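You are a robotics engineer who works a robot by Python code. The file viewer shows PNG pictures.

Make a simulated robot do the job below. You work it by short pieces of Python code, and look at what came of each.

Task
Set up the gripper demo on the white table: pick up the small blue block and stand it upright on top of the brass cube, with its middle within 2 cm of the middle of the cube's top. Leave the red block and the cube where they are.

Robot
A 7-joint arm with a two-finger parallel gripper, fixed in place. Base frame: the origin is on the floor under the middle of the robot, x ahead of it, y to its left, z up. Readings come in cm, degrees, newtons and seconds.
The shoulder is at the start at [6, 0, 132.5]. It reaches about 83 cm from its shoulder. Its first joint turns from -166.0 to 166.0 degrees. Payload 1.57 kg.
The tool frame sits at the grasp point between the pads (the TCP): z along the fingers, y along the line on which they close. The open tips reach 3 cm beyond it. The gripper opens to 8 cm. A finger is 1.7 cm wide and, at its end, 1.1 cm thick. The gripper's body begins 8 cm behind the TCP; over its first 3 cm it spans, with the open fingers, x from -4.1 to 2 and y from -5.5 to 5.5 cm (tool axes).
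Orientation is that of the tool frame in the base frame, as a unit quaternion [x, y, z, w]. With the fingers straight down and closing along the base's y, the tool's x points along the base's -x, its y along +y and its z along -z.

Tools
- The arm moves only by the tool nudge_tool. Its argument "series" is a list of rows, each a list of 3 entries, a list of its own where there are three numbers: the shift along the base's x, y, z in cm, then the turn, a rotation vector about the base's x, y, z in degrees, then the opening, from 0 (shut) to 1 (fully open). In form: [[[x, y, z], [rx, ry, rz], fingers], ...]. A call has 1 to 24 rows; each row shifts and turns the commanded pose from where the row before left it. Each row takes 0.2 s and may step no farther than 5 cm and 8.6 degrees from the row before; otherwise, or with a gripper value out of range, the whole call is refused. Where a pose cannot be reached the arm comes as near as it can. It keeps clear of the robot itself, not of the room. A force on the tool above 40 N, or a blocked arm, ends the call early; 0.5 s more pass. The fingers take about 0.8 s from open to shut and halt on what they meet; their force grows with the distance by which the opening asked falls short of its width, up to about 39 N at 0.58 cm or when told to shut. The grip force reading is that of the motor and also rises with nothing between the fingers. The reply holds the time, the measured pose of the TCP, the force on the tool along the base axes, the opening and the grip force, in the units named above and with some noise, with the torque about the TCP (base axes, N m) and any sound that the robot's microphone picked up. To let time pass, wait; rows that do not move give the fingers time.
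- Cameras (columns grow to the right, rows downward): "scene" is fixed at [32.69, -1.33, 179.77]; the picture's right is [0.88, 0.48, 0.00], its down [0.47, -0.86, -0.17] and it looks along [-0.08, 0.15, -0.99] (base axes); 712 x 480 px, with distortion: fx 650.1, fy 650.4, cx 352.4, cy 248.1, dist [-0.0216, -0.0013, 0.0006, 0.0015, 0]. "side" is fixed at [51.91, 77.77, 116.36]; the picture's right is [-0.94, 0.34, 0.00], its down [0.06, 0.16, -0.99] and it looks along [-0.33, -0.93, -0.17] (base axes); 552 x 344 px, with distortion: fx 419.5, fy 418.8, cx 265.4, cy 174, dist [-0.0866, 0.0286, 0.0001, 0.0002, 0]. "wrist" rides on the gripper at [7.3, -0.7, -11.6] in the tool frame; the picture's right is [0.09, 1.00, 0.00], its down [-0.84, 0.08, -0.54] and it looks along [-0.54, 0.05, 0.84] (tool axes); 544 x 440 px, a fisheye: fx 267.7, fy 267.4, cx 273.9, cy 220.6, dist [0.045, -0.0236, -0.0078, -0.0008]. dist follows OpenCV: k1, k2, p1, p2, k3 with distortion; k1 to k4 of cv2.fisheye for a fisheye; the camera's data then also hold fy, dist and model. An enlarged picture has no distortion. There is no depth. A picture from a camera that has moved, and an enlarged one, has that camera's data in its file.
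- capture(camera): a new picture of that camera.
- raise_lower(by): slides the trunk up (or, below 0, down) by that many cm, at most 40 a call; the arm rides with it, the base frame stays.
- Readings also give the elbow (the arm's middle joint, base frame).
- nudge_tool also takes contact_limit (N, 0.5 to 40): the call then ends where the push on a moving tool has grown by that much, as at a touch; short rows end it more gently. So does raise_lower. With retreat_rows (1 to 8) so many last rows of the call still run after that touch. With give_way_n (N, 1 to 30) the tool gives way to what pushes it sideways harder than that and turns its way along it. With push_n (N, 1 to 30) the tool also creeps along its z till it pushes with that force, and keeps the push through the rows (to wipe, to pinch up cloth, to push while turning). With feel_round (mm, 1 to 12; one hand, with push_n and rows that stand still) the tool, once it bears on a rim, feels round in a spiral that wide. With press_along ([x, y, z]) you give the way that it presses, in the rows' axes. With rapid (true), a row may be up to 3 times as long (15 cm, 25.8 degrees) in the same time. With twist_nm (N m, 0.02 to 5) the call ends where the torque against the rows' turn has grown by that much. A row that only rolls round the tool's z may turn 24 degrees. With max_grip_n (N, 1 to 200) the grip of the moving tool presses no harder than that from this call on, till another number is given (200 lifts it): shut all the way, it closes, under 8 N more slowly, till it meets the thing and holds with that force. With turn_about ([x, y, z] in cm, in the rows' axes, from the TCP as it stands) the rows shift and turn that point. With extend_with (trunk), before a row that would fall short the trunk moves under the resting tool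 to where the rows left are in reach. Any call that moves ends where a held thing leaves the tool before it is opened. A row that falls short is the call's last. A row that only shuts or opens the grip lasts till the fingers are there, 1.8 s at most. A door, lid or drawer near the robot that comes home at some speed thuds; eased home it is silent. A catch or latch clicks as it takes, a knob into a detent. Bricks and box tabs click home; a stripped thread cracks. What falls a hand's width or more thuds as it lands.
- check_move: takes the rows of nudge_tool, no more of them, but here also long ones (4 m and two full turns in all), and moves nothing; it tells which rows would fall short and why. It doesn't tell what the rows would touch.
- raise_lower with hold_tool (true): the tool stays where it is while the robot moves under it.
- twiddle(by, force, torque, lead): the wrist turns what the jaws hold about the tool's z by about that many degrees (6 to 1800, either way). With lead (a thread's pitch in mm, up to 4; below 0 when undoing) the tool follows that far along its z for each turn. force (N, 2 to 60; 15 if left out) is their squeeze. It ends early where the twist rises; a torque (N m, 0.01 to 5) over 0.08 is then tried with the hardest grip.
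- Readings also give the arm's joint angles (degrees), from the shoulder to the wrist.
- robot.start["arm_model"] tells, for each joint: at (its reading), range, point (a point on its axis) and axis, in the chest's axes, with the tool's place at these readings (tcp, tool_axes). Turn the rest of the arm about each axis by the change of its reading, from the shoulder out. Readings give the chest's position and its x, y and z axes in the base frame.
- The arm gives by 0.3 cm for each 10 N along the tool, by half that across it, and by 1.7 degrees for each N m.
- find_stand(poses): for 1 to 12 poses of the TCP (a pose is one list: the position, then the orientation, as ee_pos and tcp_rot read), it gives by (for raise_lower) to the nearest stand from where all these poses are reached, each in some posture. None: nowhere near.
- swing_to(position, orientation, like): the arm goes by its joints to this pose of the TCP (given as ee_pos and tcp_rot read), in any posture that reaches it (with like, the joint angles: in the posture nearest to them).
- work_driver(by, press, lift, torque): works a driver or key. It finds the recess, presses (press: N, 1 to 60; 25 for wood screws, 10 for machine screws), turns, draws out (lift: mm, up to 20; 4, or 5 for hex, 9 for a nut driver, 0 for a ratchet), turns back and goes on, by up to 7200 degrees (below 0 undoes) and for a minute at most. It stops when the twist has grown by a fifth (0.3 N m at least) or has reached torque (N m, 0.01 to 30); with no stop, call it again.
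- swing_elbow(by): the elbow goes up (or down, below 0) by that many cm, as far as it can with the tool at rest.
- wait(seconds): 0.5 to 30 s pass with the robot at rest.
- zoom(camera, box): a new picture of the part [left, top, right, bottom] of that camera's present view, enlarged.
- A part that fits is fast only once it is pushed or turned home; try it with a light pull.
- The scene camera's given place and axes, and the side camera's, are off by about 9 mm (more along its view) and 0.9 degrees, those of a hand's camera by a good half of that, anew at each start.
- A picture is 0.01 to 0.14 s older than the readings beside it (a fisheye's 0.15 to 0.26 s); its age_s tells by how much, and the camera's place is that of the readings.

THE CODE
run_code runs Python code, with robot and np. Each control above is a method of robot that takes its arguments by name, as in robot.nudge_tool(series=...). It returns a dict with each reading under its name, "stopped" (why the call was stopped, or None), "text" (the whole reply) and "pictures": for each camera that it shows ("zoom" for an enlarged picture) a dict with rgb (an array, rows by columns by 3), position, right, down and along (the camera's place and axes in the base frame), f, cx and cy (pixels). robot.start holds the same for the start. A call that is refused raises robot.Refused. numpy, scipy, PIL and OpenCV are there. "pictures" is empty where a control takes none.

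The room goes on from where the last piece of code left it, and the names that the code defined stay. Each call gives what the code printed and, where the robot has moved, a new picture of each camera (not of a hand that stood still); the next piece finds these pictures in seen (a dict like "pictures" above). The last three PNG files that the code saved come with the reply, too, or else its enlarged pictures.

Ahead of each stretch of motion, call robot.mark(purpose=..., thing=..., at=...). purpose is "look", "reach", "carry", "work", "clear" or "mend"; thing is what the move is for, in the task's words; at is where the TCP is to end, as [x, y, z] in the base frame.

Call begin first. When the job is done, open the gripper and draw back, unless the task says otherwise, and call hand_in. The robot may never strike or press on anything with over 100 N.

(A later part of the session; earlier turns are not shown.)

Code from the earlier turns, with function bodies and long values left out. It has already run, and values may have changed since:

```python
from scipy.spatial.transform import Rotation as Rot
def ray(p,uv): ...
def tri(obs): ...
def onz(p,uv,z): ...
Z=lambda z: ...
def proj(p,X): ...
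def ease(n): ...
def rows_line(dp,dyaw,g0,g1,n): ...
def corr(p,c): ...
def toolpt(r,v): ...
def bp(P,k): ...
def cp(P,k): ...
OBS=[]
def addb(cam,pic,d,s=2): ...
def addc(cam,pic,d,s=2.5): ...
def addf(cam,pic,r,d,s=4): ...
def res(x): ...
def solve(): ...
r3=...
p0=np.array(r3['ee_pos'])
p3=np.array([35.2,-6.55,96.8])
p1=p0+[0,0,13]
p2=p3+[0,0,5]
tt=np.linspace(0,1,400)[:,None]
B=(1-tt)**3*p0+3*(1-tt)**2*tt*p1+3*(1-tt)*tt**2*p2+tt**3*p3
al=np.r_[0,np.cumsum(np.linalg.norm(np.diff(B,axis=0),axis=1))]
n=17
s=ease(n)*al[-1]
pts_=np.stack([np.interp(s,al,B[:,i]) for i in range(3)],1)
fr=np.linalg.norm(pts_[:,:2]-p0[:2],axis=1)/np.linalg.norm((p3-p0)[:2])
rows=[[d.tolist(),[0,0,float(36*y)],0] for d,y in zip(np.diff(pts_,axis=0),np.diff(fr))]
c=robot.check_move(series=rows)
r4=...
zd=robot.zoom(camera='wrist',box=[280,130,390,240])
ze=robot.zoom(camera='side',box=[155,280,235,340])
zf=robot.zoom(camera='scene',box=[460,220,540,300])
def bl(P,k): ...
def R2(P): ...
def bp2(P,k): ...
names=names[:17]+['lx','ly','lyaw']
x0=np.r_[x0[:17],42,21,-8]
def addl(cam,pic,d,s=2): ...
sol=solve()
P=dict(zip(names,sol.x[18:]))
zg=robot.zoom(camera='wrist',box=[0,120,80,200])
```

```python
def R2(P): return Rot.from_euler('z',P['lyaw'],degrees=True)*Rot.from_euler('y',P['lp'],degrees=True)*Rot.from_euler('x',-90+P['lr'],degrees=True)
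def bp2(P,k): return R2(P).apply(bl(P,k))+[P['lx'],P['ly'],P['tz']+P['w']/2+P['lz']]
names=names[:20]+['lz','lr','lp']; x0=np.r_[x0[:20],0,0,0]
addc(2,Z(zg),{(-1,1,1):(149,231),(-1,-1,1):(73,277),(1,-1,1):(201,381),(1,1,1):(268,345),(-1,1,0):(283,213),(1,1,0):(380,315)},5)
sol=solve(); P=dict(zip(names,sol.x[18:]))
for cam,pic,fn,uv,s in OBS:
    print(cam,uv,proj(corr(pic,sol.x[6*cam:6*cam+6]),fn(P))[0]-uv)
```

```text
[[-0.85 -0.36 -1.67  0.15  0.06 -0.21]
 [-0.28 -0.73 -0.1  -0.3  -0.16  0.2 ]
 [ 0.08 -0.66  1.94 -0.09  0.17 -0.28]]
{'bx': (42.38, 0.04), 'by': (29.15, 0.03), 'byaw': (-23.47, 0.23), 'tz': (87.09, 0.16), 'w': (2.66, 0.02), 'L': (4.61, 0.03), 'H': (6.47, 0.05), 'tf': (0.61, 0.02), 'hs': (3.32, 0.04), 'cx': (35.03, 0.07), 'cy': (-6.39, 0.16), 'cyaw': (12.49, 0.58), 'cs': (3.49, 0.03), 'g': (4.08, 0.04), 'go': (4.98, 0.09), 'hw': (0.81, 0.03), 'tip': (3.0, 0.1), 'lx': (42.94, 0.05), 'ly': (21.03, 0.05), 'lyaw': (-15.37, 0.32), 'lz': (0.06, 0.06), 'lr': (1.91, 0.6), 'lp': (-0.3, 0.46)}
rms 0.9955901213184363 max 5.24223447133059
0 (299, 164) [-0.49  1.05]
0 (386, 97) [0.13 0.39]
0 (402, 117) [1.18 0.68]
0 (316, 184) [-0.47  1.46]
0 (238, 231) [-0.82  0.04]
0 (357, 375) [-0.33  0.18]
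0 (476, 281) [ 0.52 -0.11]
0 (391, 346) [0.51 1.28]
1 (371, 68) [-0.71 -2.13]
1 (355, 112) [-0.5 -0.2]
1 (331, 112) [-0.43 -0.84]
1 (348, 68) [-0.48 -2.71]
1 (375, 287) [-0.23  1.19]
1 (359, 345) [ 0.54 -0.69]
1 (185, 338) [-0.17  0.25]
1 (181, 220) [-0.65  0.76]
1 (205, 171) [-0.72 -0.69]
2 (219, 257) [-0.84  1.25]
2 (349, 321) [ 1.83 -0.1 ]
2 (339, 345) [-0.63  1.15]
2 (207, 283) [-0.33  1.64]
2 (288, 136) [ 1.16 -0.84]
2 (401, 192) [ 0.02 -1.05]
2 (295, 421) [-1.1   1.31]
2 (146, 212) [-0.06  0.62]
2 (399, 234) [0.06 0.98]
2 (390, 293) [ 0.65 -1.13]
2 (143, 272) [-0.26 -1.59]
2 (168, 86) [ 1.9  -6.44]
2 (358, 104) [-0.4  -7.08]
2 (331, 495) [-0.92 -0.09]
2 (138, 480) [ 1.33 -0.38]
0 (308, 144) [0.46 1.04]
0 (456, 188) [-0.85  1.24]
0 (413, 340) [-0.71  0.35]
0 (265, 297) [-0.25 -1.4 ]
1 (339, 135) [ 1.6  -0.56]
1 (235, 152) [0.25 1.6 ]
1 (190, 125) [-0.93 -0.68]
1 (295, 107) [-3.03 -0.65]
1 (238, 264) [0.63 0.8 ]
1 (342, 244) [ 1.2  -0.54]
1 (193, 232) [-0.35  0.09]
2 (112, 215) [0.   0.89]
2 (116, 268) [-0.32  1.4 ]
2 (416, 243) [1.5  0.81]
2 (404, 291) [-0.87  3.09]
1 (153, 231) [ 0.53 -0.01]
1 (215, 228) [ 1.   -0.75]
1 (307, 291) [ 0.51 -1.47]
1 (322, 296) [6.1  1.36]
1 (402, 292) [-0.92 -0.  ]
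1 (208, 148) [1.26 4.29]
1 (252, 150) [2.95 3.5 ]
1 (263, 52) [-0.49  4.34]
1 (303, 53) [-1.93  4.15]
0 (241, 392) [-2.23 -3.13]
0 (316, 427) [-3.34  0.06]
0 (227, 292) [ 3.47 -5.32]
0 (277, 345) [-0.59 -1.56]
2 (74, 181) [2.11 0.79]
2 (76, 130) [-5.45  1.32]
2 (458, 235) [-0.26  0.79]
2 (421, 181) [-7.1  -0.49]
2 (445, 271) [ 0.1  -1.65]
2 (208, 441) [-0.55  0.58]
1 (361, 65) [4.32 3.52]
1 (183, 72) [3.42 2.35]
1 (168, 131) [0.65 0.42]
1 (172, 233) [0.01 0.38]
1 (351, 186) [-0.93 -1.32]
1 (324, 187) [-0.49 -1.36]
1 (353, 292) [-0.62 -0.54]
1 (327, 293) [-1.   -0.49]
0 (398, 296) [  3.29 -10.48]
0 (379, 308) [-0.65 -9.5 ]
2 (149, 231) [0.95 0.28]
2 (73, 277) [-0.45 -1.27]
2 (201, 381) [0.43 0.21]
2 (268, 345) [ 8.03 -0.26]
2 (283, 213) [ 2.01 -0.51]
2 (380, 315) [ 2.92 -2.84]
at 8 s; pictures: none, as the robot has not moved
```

```python
Rl=Rot.from_euler('z',-15.4,degrees=True)*Rot.from_euler('x',-90,degrees=True)
Ol=np.array([42.94,21.0,87.1+1.35])
a=np.radians(45); d=np.array([0,np.sin(a),-np.cos(a)])
def Rtb(opt):
    y=np.array([opt,0,0.]); return Rot.from_matrix(np.stack([np.cross(y,d),y,d],1))
tcp_b=np.array([0,0.35,1.05])-3*d
Rc=Rot.from_quat(r4['tcp_rot']); pc=np.array(r4['ee_pos'])
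cube=np.array([35.05,-6.4,90.6])
def step(pa,Ra,pb,Rb,g): return [(pb-pa).tolist(),np.degrees((Rb*Ra.inv()).as_rotvec()).tolist(),g]
for opt in (1,-1):
    Rg=Rl*Rtb(opt); pg=Ol+Rl.apply(tcp_b); zg_=Rg.apply([0,0,1])
    print('opt',opt,'tool x',Rg.apply([1,0,0]),'pg',pg,'turn',np.degrees((Rg*Rc.inv()).magnitude()))
    for psi in (12.5,-15,-45,-77.5,-120,-167.5):
        Ru=Rot.from_euler('z',psi,degrees=True); Rp=Ru*Rtb(opt); pp=cube+Ru.apply(tcp_b)
        seq=[(pc,Rc),(pg-7*zg_,Rg),(pg,Rg),(pg+[0,0,8],Rg),(pp+[0,0,6],Rp),(pp,Rp),(pp-10*Rp.apply([0,0,1]),Rp)]
        c=robot.check_move(series=[step(*seq[i],*seq[i+1],1) for i in range(len(seq)-1)])
        print('  ',psi,round(np.degrees((Rp*Rg.inv()).magnitude())),c['text'])
print(c.keys())
```

```text
opt 1 tool x [ 0.19  0.68 -0.71] pg [43.78 24.06 90.22] turn 100.19893603049368
   12.5 93 would fall short: row 1, 2, 3 (row 1: the arm is stretched; short by 1.9 cm and 16.0 degrees; another posture of the arm reaches the last pose; with extend_with the robot looks for a place from which the rows are in reach)
   -15 90 would fall short: row 1, 2, 3 (row 1: the arm is stretched; short by 1.9 cm and 16.0 degrees; another posture of the arm reaches the last pose; with extend_with the robot looks for a place from which the rows are in reach)
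   -45 94 would fall short: row 1, 2, 3 (row 1: the arm is stretched; short by 1.9 cm and 16.0 degrees; another posture of the arm reaches the last pose; with extend_with the robot looks for a place from which the rows are in reach)
   -77.5 105 would fall short: row 1, 2, 3, 4, 6 (row 1: the arm is stretched; short by 1.9 cm and 16.0 degrees; the last pose is in reach with the trunk moved by 5.0 cm; with extend_with the robot looks for a place from which the rows are in reach)
   -120 129 would fall short: row 1, 2, 3, 4, 6 (row 1: the arm is stretched; short by 1.9 cm and 16.0 degrees; the last pose is in reach with the trunk moved by 10.0 cm; with extend_with the robot looks for a place from which the rows are in reach)
   -167.5 160 would fall short: row 1, 2, 3, 4, 5, 6 (row 1: the arm is stretched; short by 1.9 cm and 16.0 degrees; another posture of the arm reaches the last pose; with extend_with the robot looks for a place from which the rows are in reach)
opt -1 tool x [-0.19 -0.68  0.71] pg [43.78 24.06 90.22] turn 96.5960295141693
   12.5 93 would fall short: row 1, 2, 3, 4, 5, 6 (row 1: the arm is stretched; short by 3.0 cm and 25.0 degrees; another posture of the arm reaches the last pose; with extend_with the robot looks for a place from which the rows are in reach)
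   -15 90 would fall short: row 1, 2, 3, 4, 5, 6 (row 1: the arm is stretched; short by 3.0 cm and 25.0 degrees; another posture of the arm reaches the last pose; with extend_with the robot looks for a place from which the rows are in reach)
   -45 94 would fall short: row 1, 2, 3, 6 (row 1: the arm is stretched; short by 3.0 cm and 25.0 degrees; another posture of the arm reaches the last pose; with extend_with the robot looks for a place from which the rows are in reach)
   -77.5 105 would fall short: row 1, 2, 3, 4, 6 (row 1: the arm is stretched; short by 3.0 cm and 25.0 degrees; the last pose is in reach with the trunk moved by 5.0 cm; with extend_with the robot looks for a place from which the rows are in reach)
   -120 129 would fall short: row 1, 2, 3, 4, 6 (row 1: the arm is stretched; short by 3.0 cm and 25.0 degrees; the last pose is in reach with the trunk moved by 10.0 cm; with extend_with the robot looks for a place from which the rows are in reach)
   -167.5 160 would fall short: row 1, 2, 3 (row 1: the arm is stretched; short by 3.0 cm and 25.0 degrees; another posture of the arm reaches the last pose; with extend_with the robot looks for a place from which the rows are in reach)
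dict_keys(['stopped', 'text', 'would fall short', 'pictures'])
at 8 s; pictures: scene, wrist, side
```

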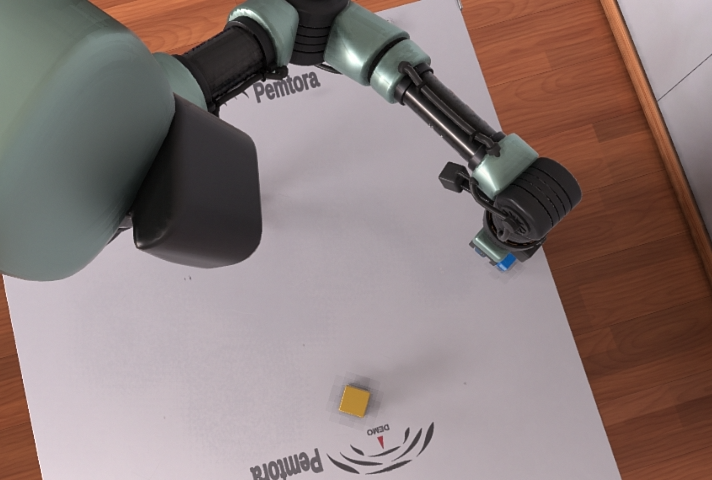

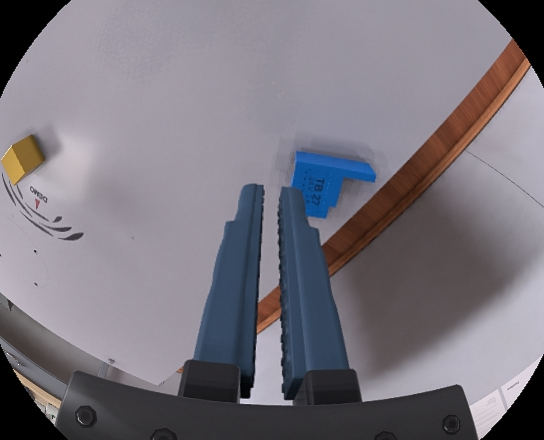

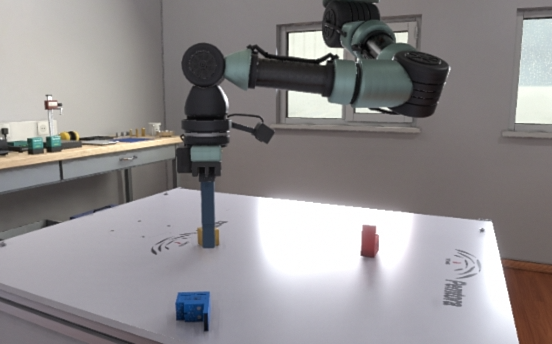

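```python
zd2=robot.zoom(camera='wrist',box=[280,130,390,240])
print({a:b for a,b in Z(zd2).items() if a!='rgb'})
def setup(adeg,opt):
    a=np.radians(adeg); d=np.array([0,np.sin(a),-np.cos(a)]); y=np.array([opt,0,0.])
    return Rot.from_matrix(np.stack([np.cross(y,d),y,d],1)), np.array([0,0.35,1.1])-3*d
for tilt in (35,30,25):
  for opt in (1,-1):
    Rt,tb=setup(90-tilt,opt)
    Rg=Rl*Rt; pg=Ol+Rl.apply(tb)
    print('tilt',tilt,'opt',opt,'pg',pg)
    for psi in (12.5,-15,-45,-77.5):
        Ru=Rot.from_euler('z',psi,degrees=True); Rp=Ru*Rt; pp=cube+Ru.apply(tb)
        seq=[(pc,Rc),(pg+[0,0,5],Rg),(pg,Rg),(pg+[0,0,8],Rg),(pp+[0,0,6],Rp),(pp,Rp),(pp-5*Rp.apply([0,0,1])+[0,0,7],Rp)]
        c=robot.check_move(series=[step(*seq[i],*seq[i+1],1) for i in range(len(seq)-1)])
        print('  ',psi,c['text'][:150])
```

```text
{'position': array([ 32.94,  20.89, 110.75]), 'right': array([ 0.14,  0.99, -0.  ]), 'down': array([ 0.83, -0.12,  0.54]), 'along': array([ 0.54, -0.08, -0.84]), 'f': 1197.5, 'cx': -27.7, 'cy': 448.9, 'age_s': 0.17}
tilt 35 opt 1 pg [43.69 23.72 90.56]
   12.5 every row is in reach
   -15 every row is in reach
   -45 every row is in reach
   -77.5 would fall short: row 4, 5, 6 (row 4: joint 4 at its end (1 is at the shoulder); short by 9.2 cm and 29.0 degrees; the last pose is in reach with the 
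tilt 35 opt -1 pg [43.69 23.72 90.56]
   12.5 would fall short: row 4, 5, 6 (row 4: joint 6, 7 at its end (1 is at the shoulder); short by 7.6 cm and 21.0 degrees; another posture of the arm reach
   -15 would fall short: row 4, 5, 6 (row 4: joint 6, 7 at its end (1 is at the shoulder); short by 5.0 cm and 13.0 degrees; another posture of the arm reach
   -45 would fall short: row 4, 5, 6 (row 4: joint 6, 7 at its end (1 is at the shoulder); short by 1.7 cm and 5.0 degrees; another posture of the arm reache
   -77.5 would fall short: row 4, 5, 6 (row 4: joint 4 at its end (1 is at the shoulder); short by 8.8 cm and 28.0 degrees; the last pose is in reach with the 
tilt 30 opt 1 pg [43.63 23.51 90.7 ]
   12.5 every row is in reach
   -15 every row is in reach
   -45 every row is in reach
   -77.5 would fall short: row 4, 5, 6 (row 4: joint 4 at its end (1 is at the shoulder); short by 9.9 cm and 32.0 degrees; the last pose is in reach with the 
tilt 30 opt -1 pg [43.63 23.51 90.7 ]
   12.5 would fall short: row 4, 5, 6 (row 4: joint 6, 7 at its end (1 is at the shoulder); short by 8.3 cm and 23.0 degrees; another posture of the arm reach
   -15 would fall short: row 4, 5, 6 (row 4: joint 6, 7 at its end (1 is at the shoulder); short by 6.0 cm and 16.0 degrees; another posture of the arm reach
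   -45 would fall short: row 4, 5, 6 (row 4: joint 6, 7 at its end (1 is at the shoulder); short by 3.4 cm and 10.0 degrees; another posture of the arm reach
   -77.5 would fall short: row 4, 5, 6 (row 4: joint 4 at its end (1 is at the shoulder); short by 9.5 cm and 31.0 degrees; the last pose is in reach with the 
tilt 25 opt 1 pg [43.57 23.28 90.82]
   12.5 every row is in reach
   -15 every row is in reach
   -45 every row is in reach
   -77.5 would fall short: row 4, 5, 6 (row 4: joint 4 at its end (1 is at the shoulder); short by 10.0 cm and 32.0 degrees; another posture of the arm reaches
tilt 25 opt -1 pg [43.57 23.28 90.82]
   12.5 would fall short: row 4, 5, 6 (row 4: joint 6, 7 at its end (1 is at the shoulder); short by 8.9 cm and 25.0 degrees; another posture of the arm reach
   -15 would fall short: row 4, 5, 6 (row 4: joint 6, 7 at its end (1 is at the shoulder); short by 7.1 cm and 19.0 degrees; another posture of the arm reach
   -45 would fall short: row 4, 5, 6 (row 4: joint 6, 7 at its end (1 is at the shoulder); short by 4.9 cm and 14.0 degrees; another posture of the arm reach
   -77.5 would fall short: row 4, 5, 6 (row 4: joint 4 at its end (1 is at the shoulder); short by 9.0 cm and 29.0 degrees; another posture of the arm reaches
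at 8 s; pictures: scene, wrist, side, 042_zoom.png
```

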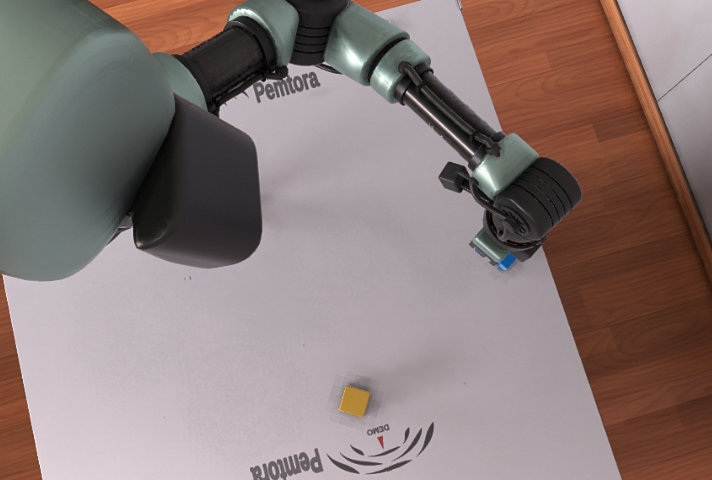

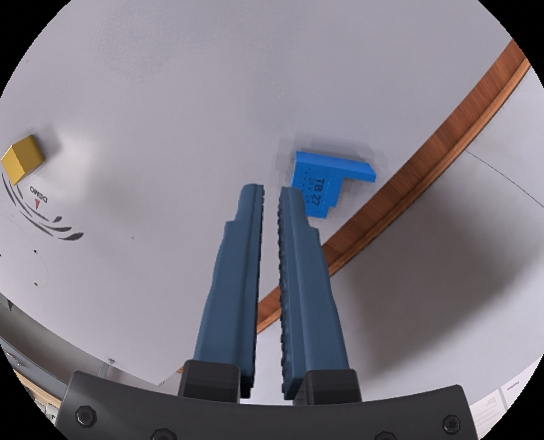

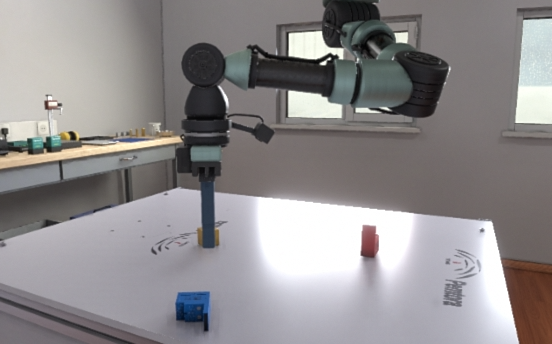

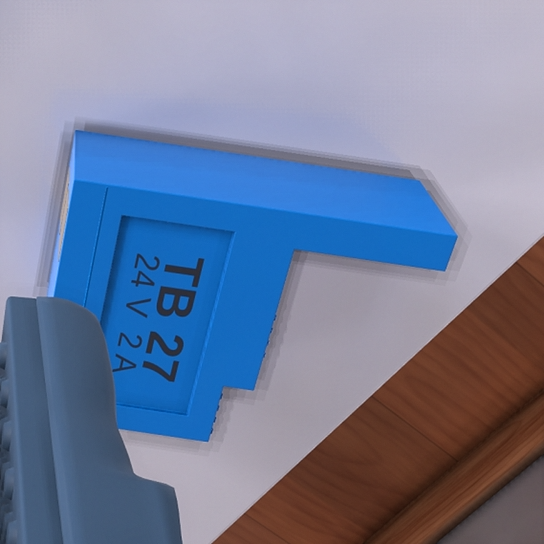

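```python
from scipy.spatial.transform import Slerp
def trap(n,k=3):
    v=np.minimum(np.minimum(np.arange(1,n+1),np.arange(n,0,-1)),k).astype(float)
    return np.r_[0,np.cumsum(v)]/v.sum()
def rows_poses(ps,Rs,gs):
    return [step(ps[i],Rs[i],ps[i+1],Rs[i+1],float(gs[i+1])) for i in range(len(ps)-1)]
Rt,tb=setup(57,1)
Rg=Rl*Rt; pg=Ol+Rl.apply(tb)
pre=pg+[0,0,5]
s=trap(14)
Rs=Slerp([0,1],Rot.concatenate([Rc,Rg]))(s)
ps=pc+(pre-pc)*s[:,None]
gs=np.clip(0.1+s*1.6,0,1)
rows=rows_poses(ps,Rs,gs)
print(pg,pre,max(np.linalg.norm(r[1]) for r in rows))
c=robot.check_move(series=rows+[[[0,0,-5],[0,0,0],1]]); print(c['text'])
if 'every row is in reach' in c['text']:
    robot.mark(purpose='mend',thing='small blue block',at=pg.tolist())
    r5=robot.nudge_tool(series=rows)
    print(r5['text'])
    print('rot err',np.degrees((Rg*Rot.from_quat(r5['tcp_rot']).inv()).as_rotvec()))
```

```text
[43.67 23.64 90.62] [43.67 23.64 95.62] 8.046694010114381
every row is in reach
time_s: 10.9
ee_pos: [43.56, 23.56, 95.71]
tcp_rot: [0.763, 0.581, -0.224, 0.175]
ft_force: [-0.1, -0.3, -0.3]
moment: [0.0, -0.03, -0.02]
width: 7.99
finger_force: 0.2
joint angles: [-67.5, 65.9, 81.6, 50.8, -94.0, -98.7, 122.2]
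elbow: [19.22, 24.34, 120.43]
joints allow a turn about the tool's z of: [50.0, -290.0]
trunk travel left (down, up): [-69.8, 29.2]
chest position: [-0.02, 0.05, 132.39]
chest axes: [[1.0, 0.0, -0.0001], [0.0, 1.0, 0.0], [0.0001, 0.0, 1.0]]
rot err [ 0.12  0.37 -0.09]
at 11 s; pictures: scene, wrist, side
```

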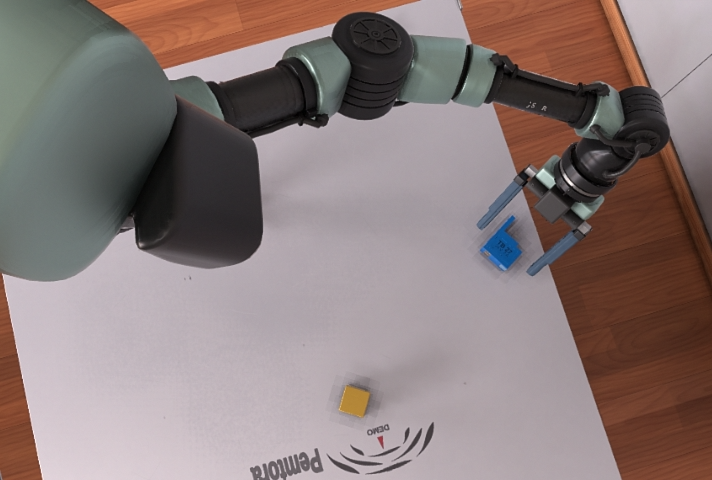

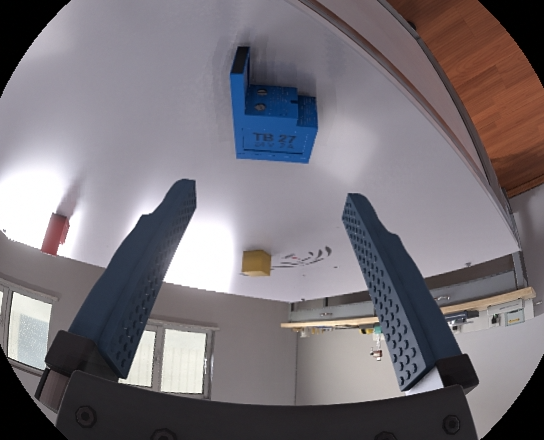

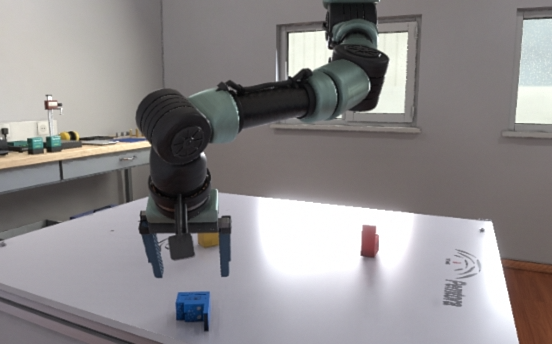

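```python
zh=robot.zoom(camera='wrist',box=[210,40,340,170])
zi=robot.zoom(camera='scene',box=[460,205,560,285])
zj=robot.zoom(camera='wrist',box=[227,233,287,293])
for z in (zh,zi,zj):
    print({a:b for a,b in z['pictures']['zoom'].items() if a!='rgb'})
for cam,z in ((2,zh),(0,zi)):
    print({k:proj(corr(Z(z),sol.x[6*cam:6*cam+6]),bp2(P,k))[0].round().tolist() for k in ['A','B','C','D','botA','botB','botC','botD','step+y','step-y']})
```

```text
{'position': array([ 46.15,  35.73, 101.54]), 'right': array([ 0.98, -0.19, -0.05]), 'down': array([-0.04, -0.41,  0.91]), 'along': array([-0.19, -0.89, -0.41]), 'f': 887.2, 'cx': 267.4, 'cy': 713.3, 'age_s': 0.17}
{'position': array([ 32.69,  -1.33, 179.77]), 'right': array([0.88, 0.48, 0.  ]), 'down': array([ 0.47, -0.86, -0.17]), 'along': array([-0.08,  0.15, -0.99]), 'f': 3905.0, 'cx': -591.3, 'cy': 259.4, 'age_s': 0.094}
{'position': array([ 46.15,  35.73, 101.54]), 'right': array([ 0.98, -0.19, -0.05]), 'down': array([-0.04, -0.41,  0.91]), 'along': array([-0.19, -0.89, -0.41]), 'f': 2029.4, 'cx': 403.9, 'cy': -58.5, 'age_s': 0.17}
{'A': [122.0, 169.0], 'B': [146.0, 28.0], 'C': [193.0, 34.0], 'D': [173.0, 175.0], 'botA': [146.0, 496.0], 'botB': [161.0, 385.0], 'botC': [391.0, 409.0], 'botD': [390.0, 520.0], 'step+y': [433.0, 270.0], 'step-y': [435.0, 396.0]}
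{'A': [380.0, 51.0], 'B': [357.0, 72.0], 'C': [375.0, 89.0], 'D': [400.0, 68.0], 'botA': [197.0, 242.0], 'botB': [178.0, 259.0], 'botC': [318.0, 389.0], 'botD': [341.0, 376.0], 'step+y': [410.0, 292.0], 'step-y': [436.0, 276.0]}
at 11 s; pictures: 071_zoom.png, 072_zoom.png, 073_zoom.png
```

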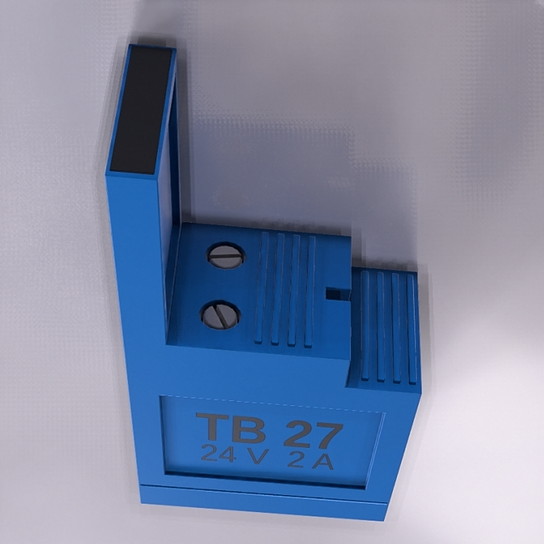

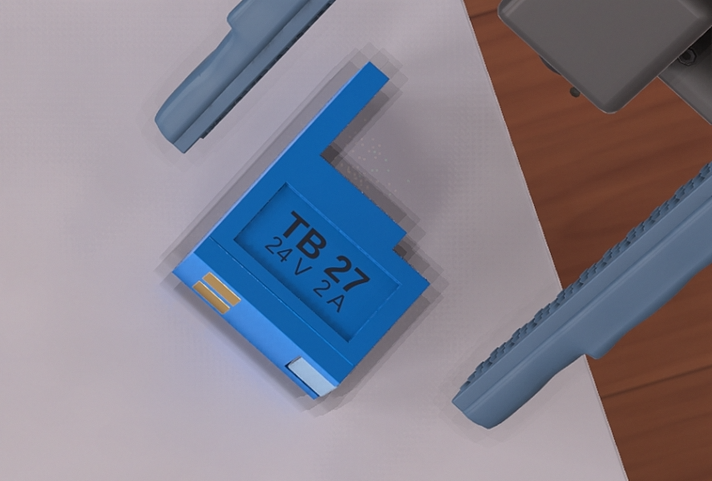

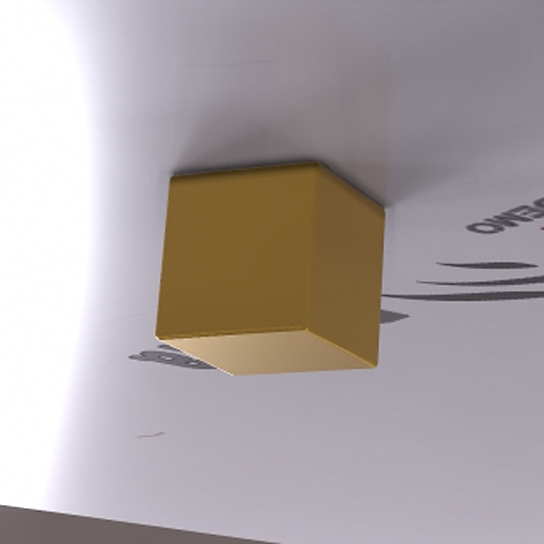

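```python
OBS[:]=[(c,p,f,uv,(s*6 if (p is Z(zd) or p is Z(zg)) else s)) for c,p,f,uv,s in OBS]
addl(2,Z(zh),{'A':(106,174),'B':(129,44),'C':(177,48),'D':(156,179),'botA':(141,504),'botD':(384,521),'step+y':(417,272),'step-y':(422,393)},3)
addl(0,Z(zi),{'A':(370,61),'D':(390,79),'botA':(193,252),'botB':(173,271),'botC':(315,399),'botD':(337,385),'step-y':(430,284)})
addc(2,Z(zj),{(-1,1,0):(170,176),(1,1,0):(319,160),(1,-1,0):(386,208),(-1,1,1):(155,339),(1,1,1):(307,330),(1,-1,1):(379,367),(-1,-1,1):(233,376)},4)
sol=solve(); P=dict(zip(names,sol.x[18:]))
for cam,pic,fn,uv,s in OBS[-22:]:
    print(cam,uv,proj(corr(pic,sol.x[6*cam:6*cam+6]),fn(P))[0]-uv)
```

```text
[[-0.32 -0.19 -1.15  0.3  -0.17 -0.55]
 [-0.01 -0.38  0.28 -0.13 -0.49 -0.15]
 [ 0.18 -0.79  2.03 -0.01  0.23 -0.6 ]]
{'bx': (42.28, 0.04), 'by': (29.29, 0.04), 'byaw': (-23.14, 0.25), 'tz': (87.11, 0.11), 'w': (2.64, 0.02), 'L': (4.56, 0.02), 'H': (6.37, 0.04), 'tf': (0.62, 0.02), 'hs': (3.27, 0.03), 'cx': (35.2, 0.09), 'cy': (-6.1, 0.15), 'cyaw': (12.88, 0.55), 'cs': (3.47, 0.03), 'g': (4.12, 0.07), 'go': (4.87, 0.08), 'hw': (0.82, 0.03), 'tip': (3.19, 0.14), 'lx': (42.91, 0.05), 'ly': (20.97, 0.05), 'lyaw': (-13.97, 0.27), 'lz': (-0.03, 0.04), 'lr': (0.4, 0.4), 'lp': (0.1, 0.38)}
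rms 0.8340901062855782 max 4.06041699337946
2 (106, 174) [0.38 1.82]
2 (129, 44) [ 2.48 -0.86]
2 (177, 48) [ 0.82 -0.24]
2 (156, 179) [1.4  1.62]
2 (141, 504) [ 0.9 -1.3]
2 (384, 521) [0.65 1.45]
2 (417, 272) [3.34 2.04]
2 (422, 393) [1.31 2.74]
0 (370, 61) [ 0.14 -0.13]
0 (390, 79) [-0.36 -0.88]
0 (193, 252) [0.57 0.55]
0 (173, 271) [-0.38 -0.38]
0 (315, 399) [-1.09 -1.23]
0 (337, 385) [ 1.99 -1.81]
0 (430, 284) [-0.16 -0.62]
2 (170, 176) [-0.04 -5.37]
2 (319, 160) [ 0.55 -2.22]
2 (386, 208) [ 2.25 -0.6 ]
2 (155, 339) [-2.45 -4.16]
2 (307, 330) [-0.04 -3.01]
2 (379, 367) [-0.19 -0.15]
2 (233, 376) [-0.64 -3.01]
at 11 s; pictures: none, as the robot has not moved
```

```python
Rl=Rot.from_euler('z',-14.1,degrees=True)*Rot.from_euler('x',-90,degrees=True)
Ol=np.array([42.9,20.97,87.1+1.33])
Rg=Rl*Rt; pg=Ol+Rl.apply(tb)
pa=np.array(r5['ee_pos']); Ra=Rot.from_quat(r5['tcp_rot'])
s=ease(5)
rows=rows_poses(pa+(pg-pa)*s[:,None],Slerp([0,1],Rot.concatenate([Ra,Rg]))(s),1-0.15*s)
robot.mark(purpose='mend',thing='small blue block',at=pg.tolist())
r6=robot.nudge_tool(series=rows)
print(pg); print(r6['text'])
if r6['stopped'] is None and np.linalg.norm(r6['ft_force'])<3:
    r7=robot.nudge_tool(series=[[[0,0,0],[0,0,0],0]],max_grip_n=200)
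    print(r7['text'])
```

```text
[43.57 23.62 90.6 ]
time_s: 12.6
ee_pos: [43.57, 23.51, 90.53]
tcp_rot: [0.758, 0.588, -0.223, 0.174]
ft_force: [-0.2, 0.2, -0.4]
moment: [0.06, 0.0, -0.06]
width: 6.85
finger_force: 0.1
joint angles: [-62.3, 62.3, 81.2, 39.3, -91.6, -94.4, 128.7]
elbow: [20.99, 22.27, 118.99]
joints allow a turn about the tool's z of: [40.0, -300.0]
trunk travel left (down, up): [-69.8, 29.2]
chest position: [-0.03, 0.05, 132.39]
chest axes: [[1.0, 0.0, 0.0], [0.0, 1.0, 0.0], [0.0, 0.0, 1.0]]
time_s: 13.6
ee_pos: [43.63, 23.61, 90.56]
tcp_rot: [0.758, 0.588, -0.224, 0.173]
ft_force: [-0.5, 0.4, 0.0]
mean force: [-0.1, 0.23, -0.09]
moment: [0.0, 0.0, 0.01]
width: 4.49
finger_force: 38.6
joint angles: [-62.2, 62.4, 81.1, 39.1, -91.6, -94.5, 128.9]
elbow: [21.12, 22.33, 119.07]
joints allow a turn about the tool's z of: [40.0, -300.0]
trunk travel left (down, up): [-69.8, 29.2]
chest position: [-0.03, 0.05, 132.39]
chest axes: [[1.0, 0.0, 0.0], [0.0, 1.0, 0.0], [0.0, 0.0, 1.0]]
at 14 s; pictures: scene, wrist, side
```

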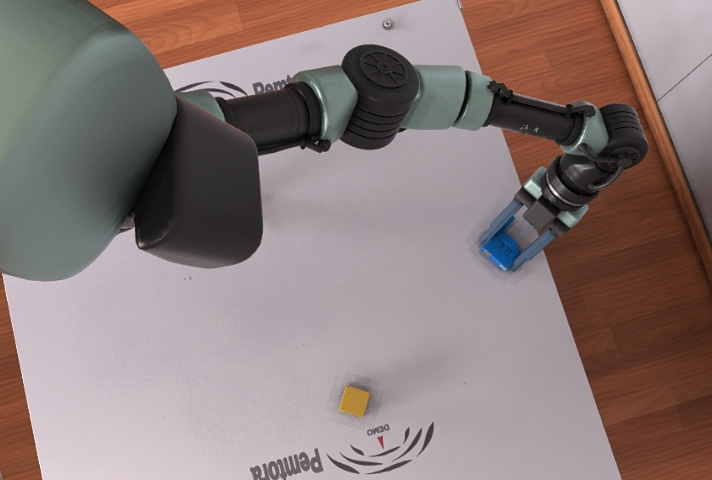

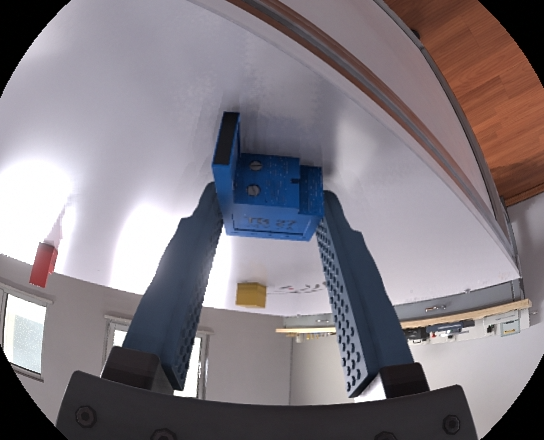

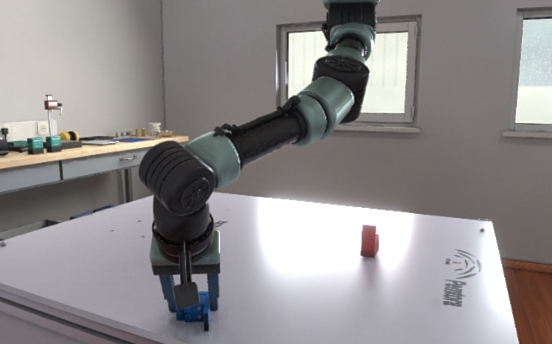

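```python
zk=robot.zoom(camera='scene',box=[460,205,560,285])
zl=robot.zoom(camera='wrist',box=[190,100,350,260])
pa=np.array(r7['ee_pos']); Ra=Rot.from_quat(r7['tcp_rot'])
Rt=Rl.inv()*Ra; tb=Rl.inv().apply(pa-Ol)   # tool in the block's frame
print(tb, Rt.apply([0,0,1]), 'tip', tb+3*Rt.apply([0,0,1]))
cube=np.array([35.15,-6.2,90.6]); Ru=Rot.from_euler('z',12.7,degrees=True)
q0=Ol; q3=cube+[0,0,2.5]; q1=q0+[0,0,10]; q2=q3+[0,0,4]
B=(1-tt)**3*q0+3*(1-tt)**2*tt*q1+3*(1-tt)*tt**2*q2+tt**3*q3
al=np.r_[0,np.cumsum(np.linalg.norm(np.diff(B,axis=0),axis=1))]
s=trap(24,5)*al[-1]
Os=np.stack([np.interp(s,al,B[:,i]) for i in range(3)],1)
fr=np.linalg.norm(Os[:,:2]-q0[:2],axis=1)/np.linalg.norm((q3-q0)[:2])
Rb=Slerp([0,1],Rot.concatenate([Rl,Ru]))(np.clip(fr,0,1))
ps=Os+Rb.apply(tb); Rs=Rb*Rt
rows=rows_poses(ps,Rs,np.zeros(25))
print(np.c_[Os,ps,fr]); print(max(np.linalg.norm(r[1]) for r in rows))
print(robot.check_move(series=rows)['text'])
Rp=Ru*Rt; pp=cube+Ru.apply(tb)
print(robot.check_move(series=[step(ps[i],Rs[i],ps[i+2],Rs[i+2],0) for i in range(0,24,2)]+[[[0,0,-3],[0,0,0],0],[(-5*Rp.apply([0,0,1])+[0,0,7]).tolist(),[0,0,0],1]])['text'])
```

```text
[ 0.06 -2.13  2.74] [-0.    0.84 -0.54] tip [0.05 0.39 1.11]
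[[42.9  20.97 88.43 43.63 23.61 90.56  0.  ]
 [42.9  20.96 88.75 43.63 23.6  90.89  0.  ]
 [42.87 20.88 89.4  43.6  23.51 91.54  0.  ]
 [42.8  20.6  90.33 43.51 23.2  92.52  0.01]
 [42.62 19.97 91.45 43.31 22.49 93.73  0.04]
 [42.3  18.87 92.6  42.96 21.25 95.03  0.08]
 [41.93 17.57 93.49 42.54 19.77 96.11  0.13]
 [41.53 16.16 94.19 42.1  18.15 96.98  0.18]
 [41.11 14.69 94.74 41.64 16.45 97.69  0.23]
 [40.68 13.19 95.17 41.17 14.69 98.26  0.29]
 [40.24 11.66 95.5  40.71 12.89 98.71  0.34]
 [39.8  10.11 95.75 40.24 11.06 99.06  0.4 ]
 [39.36  8.56 95.93 39.77  9.21 99.31  0.46]
 [38.91  7.   96.04 39.32  7.35 99.47  0.51]
 [38.47  5.44 96.09 38.86  5.48 99.53  0.57]
 [38.02  3.87 96.08 38.42  3.61 99.52  0.63]
 [37.58  2.31 96.01 37.97  1.75 99.41  0.69]
 [37.13  0.76 95.88 37.54 -0.1  99.22  0.74]
 [36.69 -0.79 95.68 37.12 -1.94 98.92  0.8 ]
 [36.25 -2.33 95.38 36.7  -3.76 98.51  0.86]
 [35.82 -3.84 94.96 36.3  -5.53 97.96  0.91]
 [35.49 -5.   94.48 35.99 -6.87 97.35  0.96]
 [35.27 -5.78 93.94 35.79 -7.78 96.73  0.98]
 [35.17 -6.14 93.42 35.7  -8.2  96.16  1.  ]
 [35.15 -6.2  93.1  35.68 -8.26 95.84  1.  ]]
5.353315833804077
every row is in reach
every row is in reach
at 14 s; pictures: scene, wrist, side, 077_zoom.png, 078_zoom.png
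```

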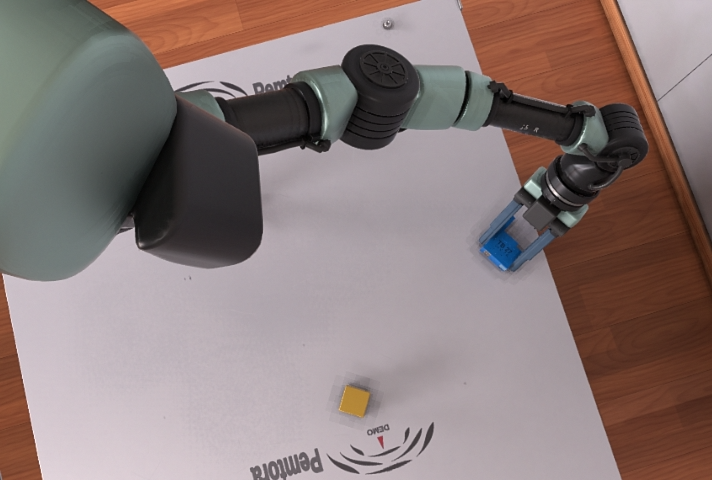

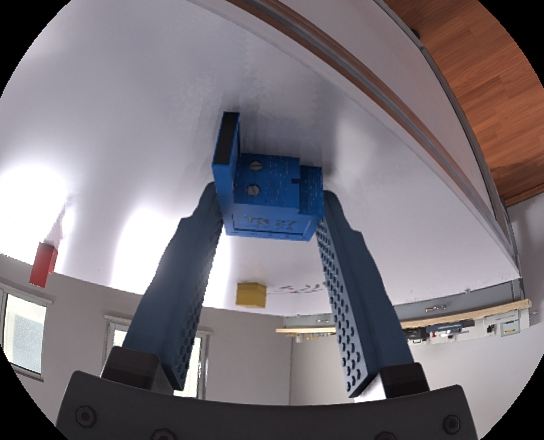

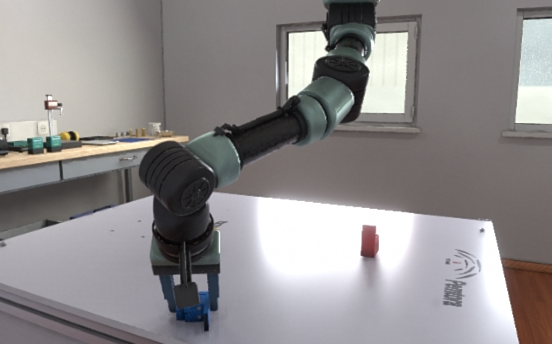

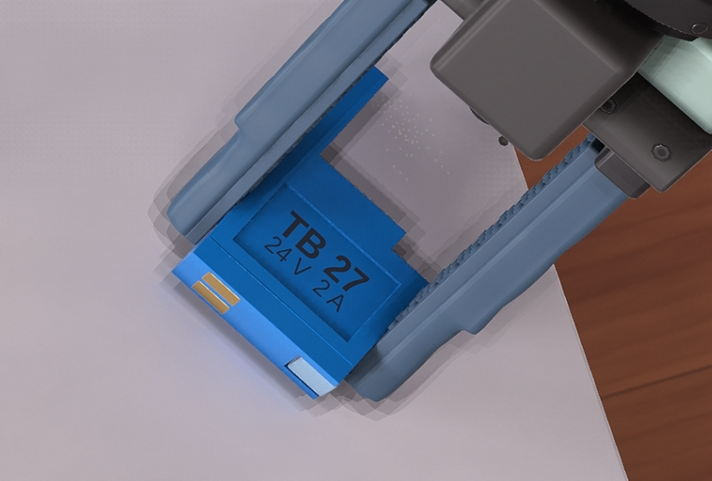

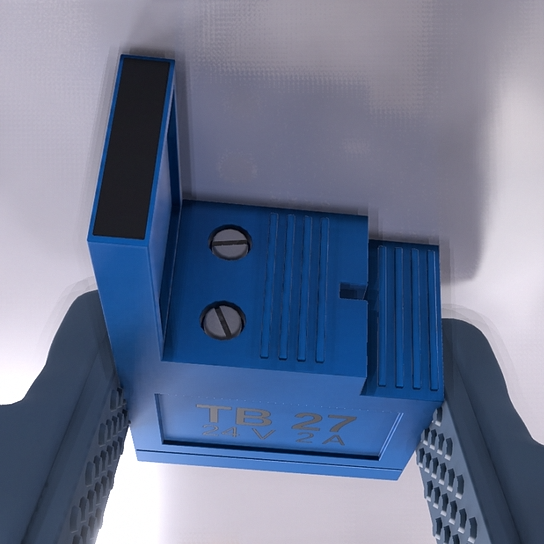

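```python
robot.mark(purpose='carry',thing='small blue block',at=pp.tolist())
r8=robot.nudge_tool(series=rows)
print(r8['text'])
print('rot err',np.degrees((Rp*Rot.from_quat(r8['tcp_rot']).inv()).as_rotvec()), 'pos err',ps[-1]-r8['ee_pos'])
```

```text
time_s: 18.7
ee_pos: [35.73, -8.33, 95.94]
tcp_rot: [0.551, 0.685, 0.297, -0.373]
ft_force: [-0.5, 0.4, -0.9]
moment: [-0.03, 0.01, -0.03]
width: 4.49
finger_force: 39.3
joint angles: [1.3, 81.4, 126.4, 80.8, -94.1, -109.2, -7.3]
elbow: [35.42, -3.08, 126.43]
joints allow a turn about the tool's z of: [180.0, -170.0]
trunk travel left (down, up): [-69.8, 29.2]
chest position: [-0.07, -0.11, 132.74]
chest axes: [[1.0, 0.0, -0.0001], [0.0, 1.0, 0.0], [0.0001, 0.0, 1.0]]
rot err [0.16 0.12 0.26] pos err [-0.05  0.07 -0.1 ]
at 19 s; pictures: scene, wrist, side
```

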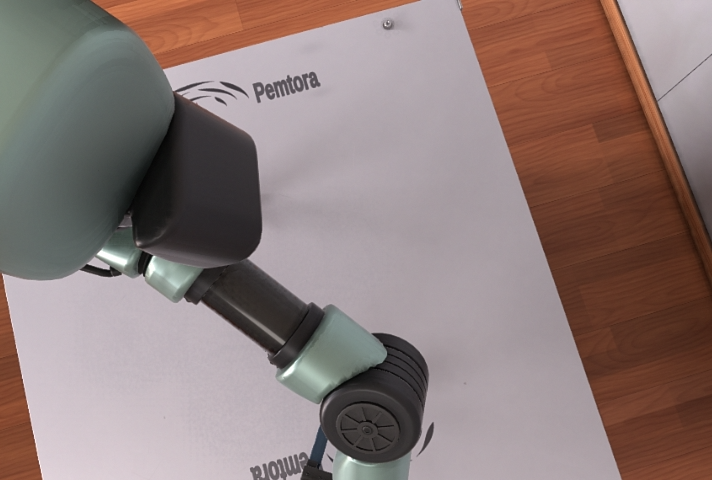

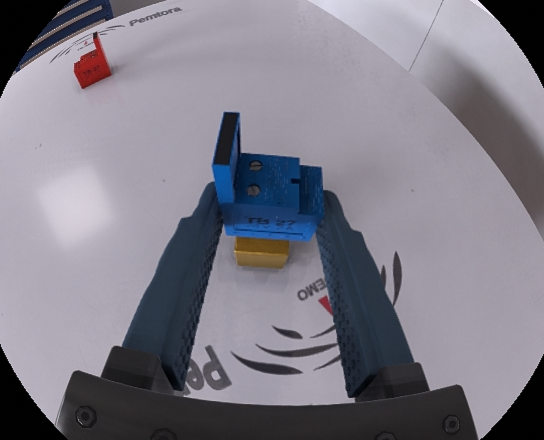

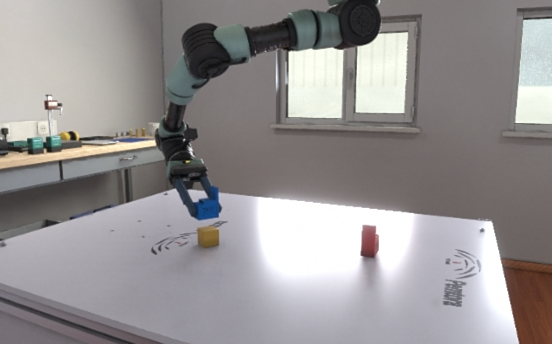

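```python
zm=robot.zoom(camera='wrist',box=[220,200,320,300])
zn=robot.zoom(camera='side',box=[170,180,250,252])
zo=robot.zoom(camera='wrist',box=[190,100,350,260])
def held(r,k): 
    Ra=Rot.from_quat(r['tcp_rot']); Rb=Ra*Rt.inv()
    return np.array(r['ee_pos'])+Rb.apply(bl(P,k)-tb)
for cam,z in ((2,zm),(1,zn),(2,zo)):
    pic=corr(Z(z),sol.x[6*cam:6*cam+6])
    print({k:proj(pic,held(r8,k))[0].round().tolist() for k in ['A','B','C','D','botA','botB','botC','botD','step+y','step-y']})
    print({(i,j,k):proj(pic,cp(P,(i,j,k)))[0].round().tolist() for i in(-1,1) for j in(-1,1) for k in (0,1)})
```

```text
{'A': [-75.0, -199.0], 'B': [-11.0, -513.0], 'C': [79.0, -503.0], 'D': [26.0, -189.0], 'botA': [23.0, 178.0], 'botB': [57.0, -45.0], 'botC': [466.0, -7.0], 'botD': [463.0, 216.0], 'step+y': [535.0, -180.0], 'step-y': [539.0, 83.0]}
{(-1, -1, 0): [102.0, 353.0], (-1, -1, 1): [90.0, 282.0], (-1, 1, 0): [127.0, 128.0], (-1, 1, 1): [120.0, 23.0], (1, -1, 0): [346.0, 371.0], (1, -1, 1): [380.0, 303.0], (1, 1, 0): [354.0, 146.0], (1, 1, 1): [387.0, 45.0]}
{'A': [298.0, 21.0], 'B': [324.0, 32.0], 'C': [311.0, 33.0], 'D': [285.0, 23.0], 'botA': [300.0, 161.0], 'botB': [326.0, 175.0], 'botC': [229.0, 189.0], 'botD': [205.0, 175.0], 'step+y': [227.0, 115.0], 'step-y': [203.0, 102.0]}
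{(-1, -1, 0): [289.0, 292.0], (-1, -1, 1): [287.0, 218.0], (-1, 1, 0): [323.0, 314.0], (-1, 1, 1): [321.0, 237.0], (1, -1, 0): [217.0, 305.0], (1, -1, 1): [215.0, 230.0], (1, 1, 0): [250.0, 328.0], (1, 1, 1): [248.0, 250.0]}
{'A': [68.0, 231.0], 'B': [106.0, 45.0], 'C': [159.0, 51.0], 'D': [128.0, 237.0], 'botA': [126.0, 455.0], 'botB': [146.0, 323.0], 'botC': [388.0, 345.0], 'botD': [386.0, 477.0], 'step+y': [429.0, 243.0], 'step-y': [431.0, 398.0]}
{(-1, -1, 0): [173.0, 558.0], (-1, -1, 1): [165.0, 516.0], (-1, 1, 0): [187.0, 425.0], (-1, 1, 1): [183.0, 363.0], (1, -1, 0): [317.0, 568.0], (1, -1, 1): [337.0, 529.0], (1, 1, 0): [322.0, 436.0], (1, 1, 1): [341.0, 376.0]}
at 19 s; pictures: 084_zoom.png, 085_zoom.png, 086_zoom.png
```

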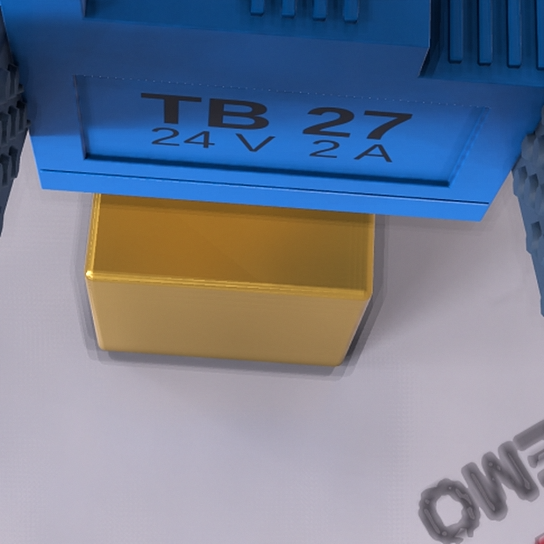

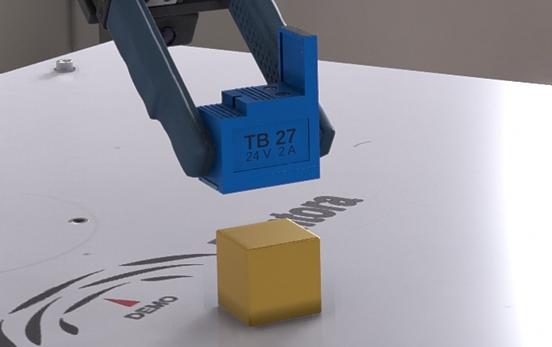

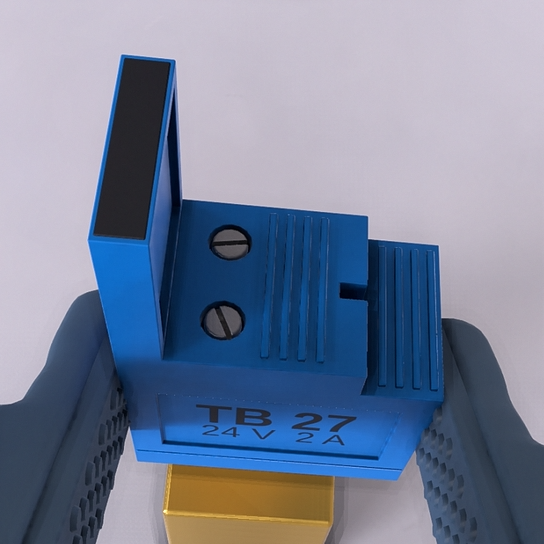

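```python
lat=Ru.apply([-0.25,0.15,0])
dz=[0.35,0.5,0.5,0.4,0.25,0.15]+[0.1]*9
wl=[0.25,0.35,0.3,0.1]+[0]*11
rows=[[(lat*w+[0,0,-z]).tolist(),[0,0,0],0] for z,w in zip(dz,wl)]
robot.mark(purpose='carry',thing='small blue block',at=(np.array(r8['ee_pos'])+lat+[0,0,-2.45]).tolist())
r9=robot.nudge_tool(series=rows,contact_limit=2.5)
print(r9['text'])
zp=robot.zoom(camera='side',box=[170,185,250,257])
zq=robot.zoom(camera='wrist',box=[190,100,350,290])
```

```text
time_s: 21.6
ee_pos: [35.45, -8.14, 93.48]
tcp_rot: [0.551, 0.686, 0.296, -0.373]
ft_force: [-0.3, -0.3, 0.4]
moment: [0.02, -0.03, 0.01]
width: 4.49
finger_force: 38.8
joint angles: [2.3, 78.1, 127.4, 77.5, -92.1, -107.8, -6.6]
elbow: [34.98, -3.47, 124.82]
joints allow a turn about the tool's z of: [170.0, -170.0]
trunk travel left (down, up): [-70.2, 28.8]
chest position: [-0.09, -0.11, 132.73]
chest axes: [[1.0, 0.0, 0.0001], [0.0, 1.0, 0.0], [-0.0001, 0.0, 1.0]]
stopped in row 12: the force on the tool changed by as much as was asked; the commanded pose now lies on the row's line, as far along as the tool got
at 22 s; pictures: scene, wrist, side, 088_zoom.png, 089_zoom.png
```

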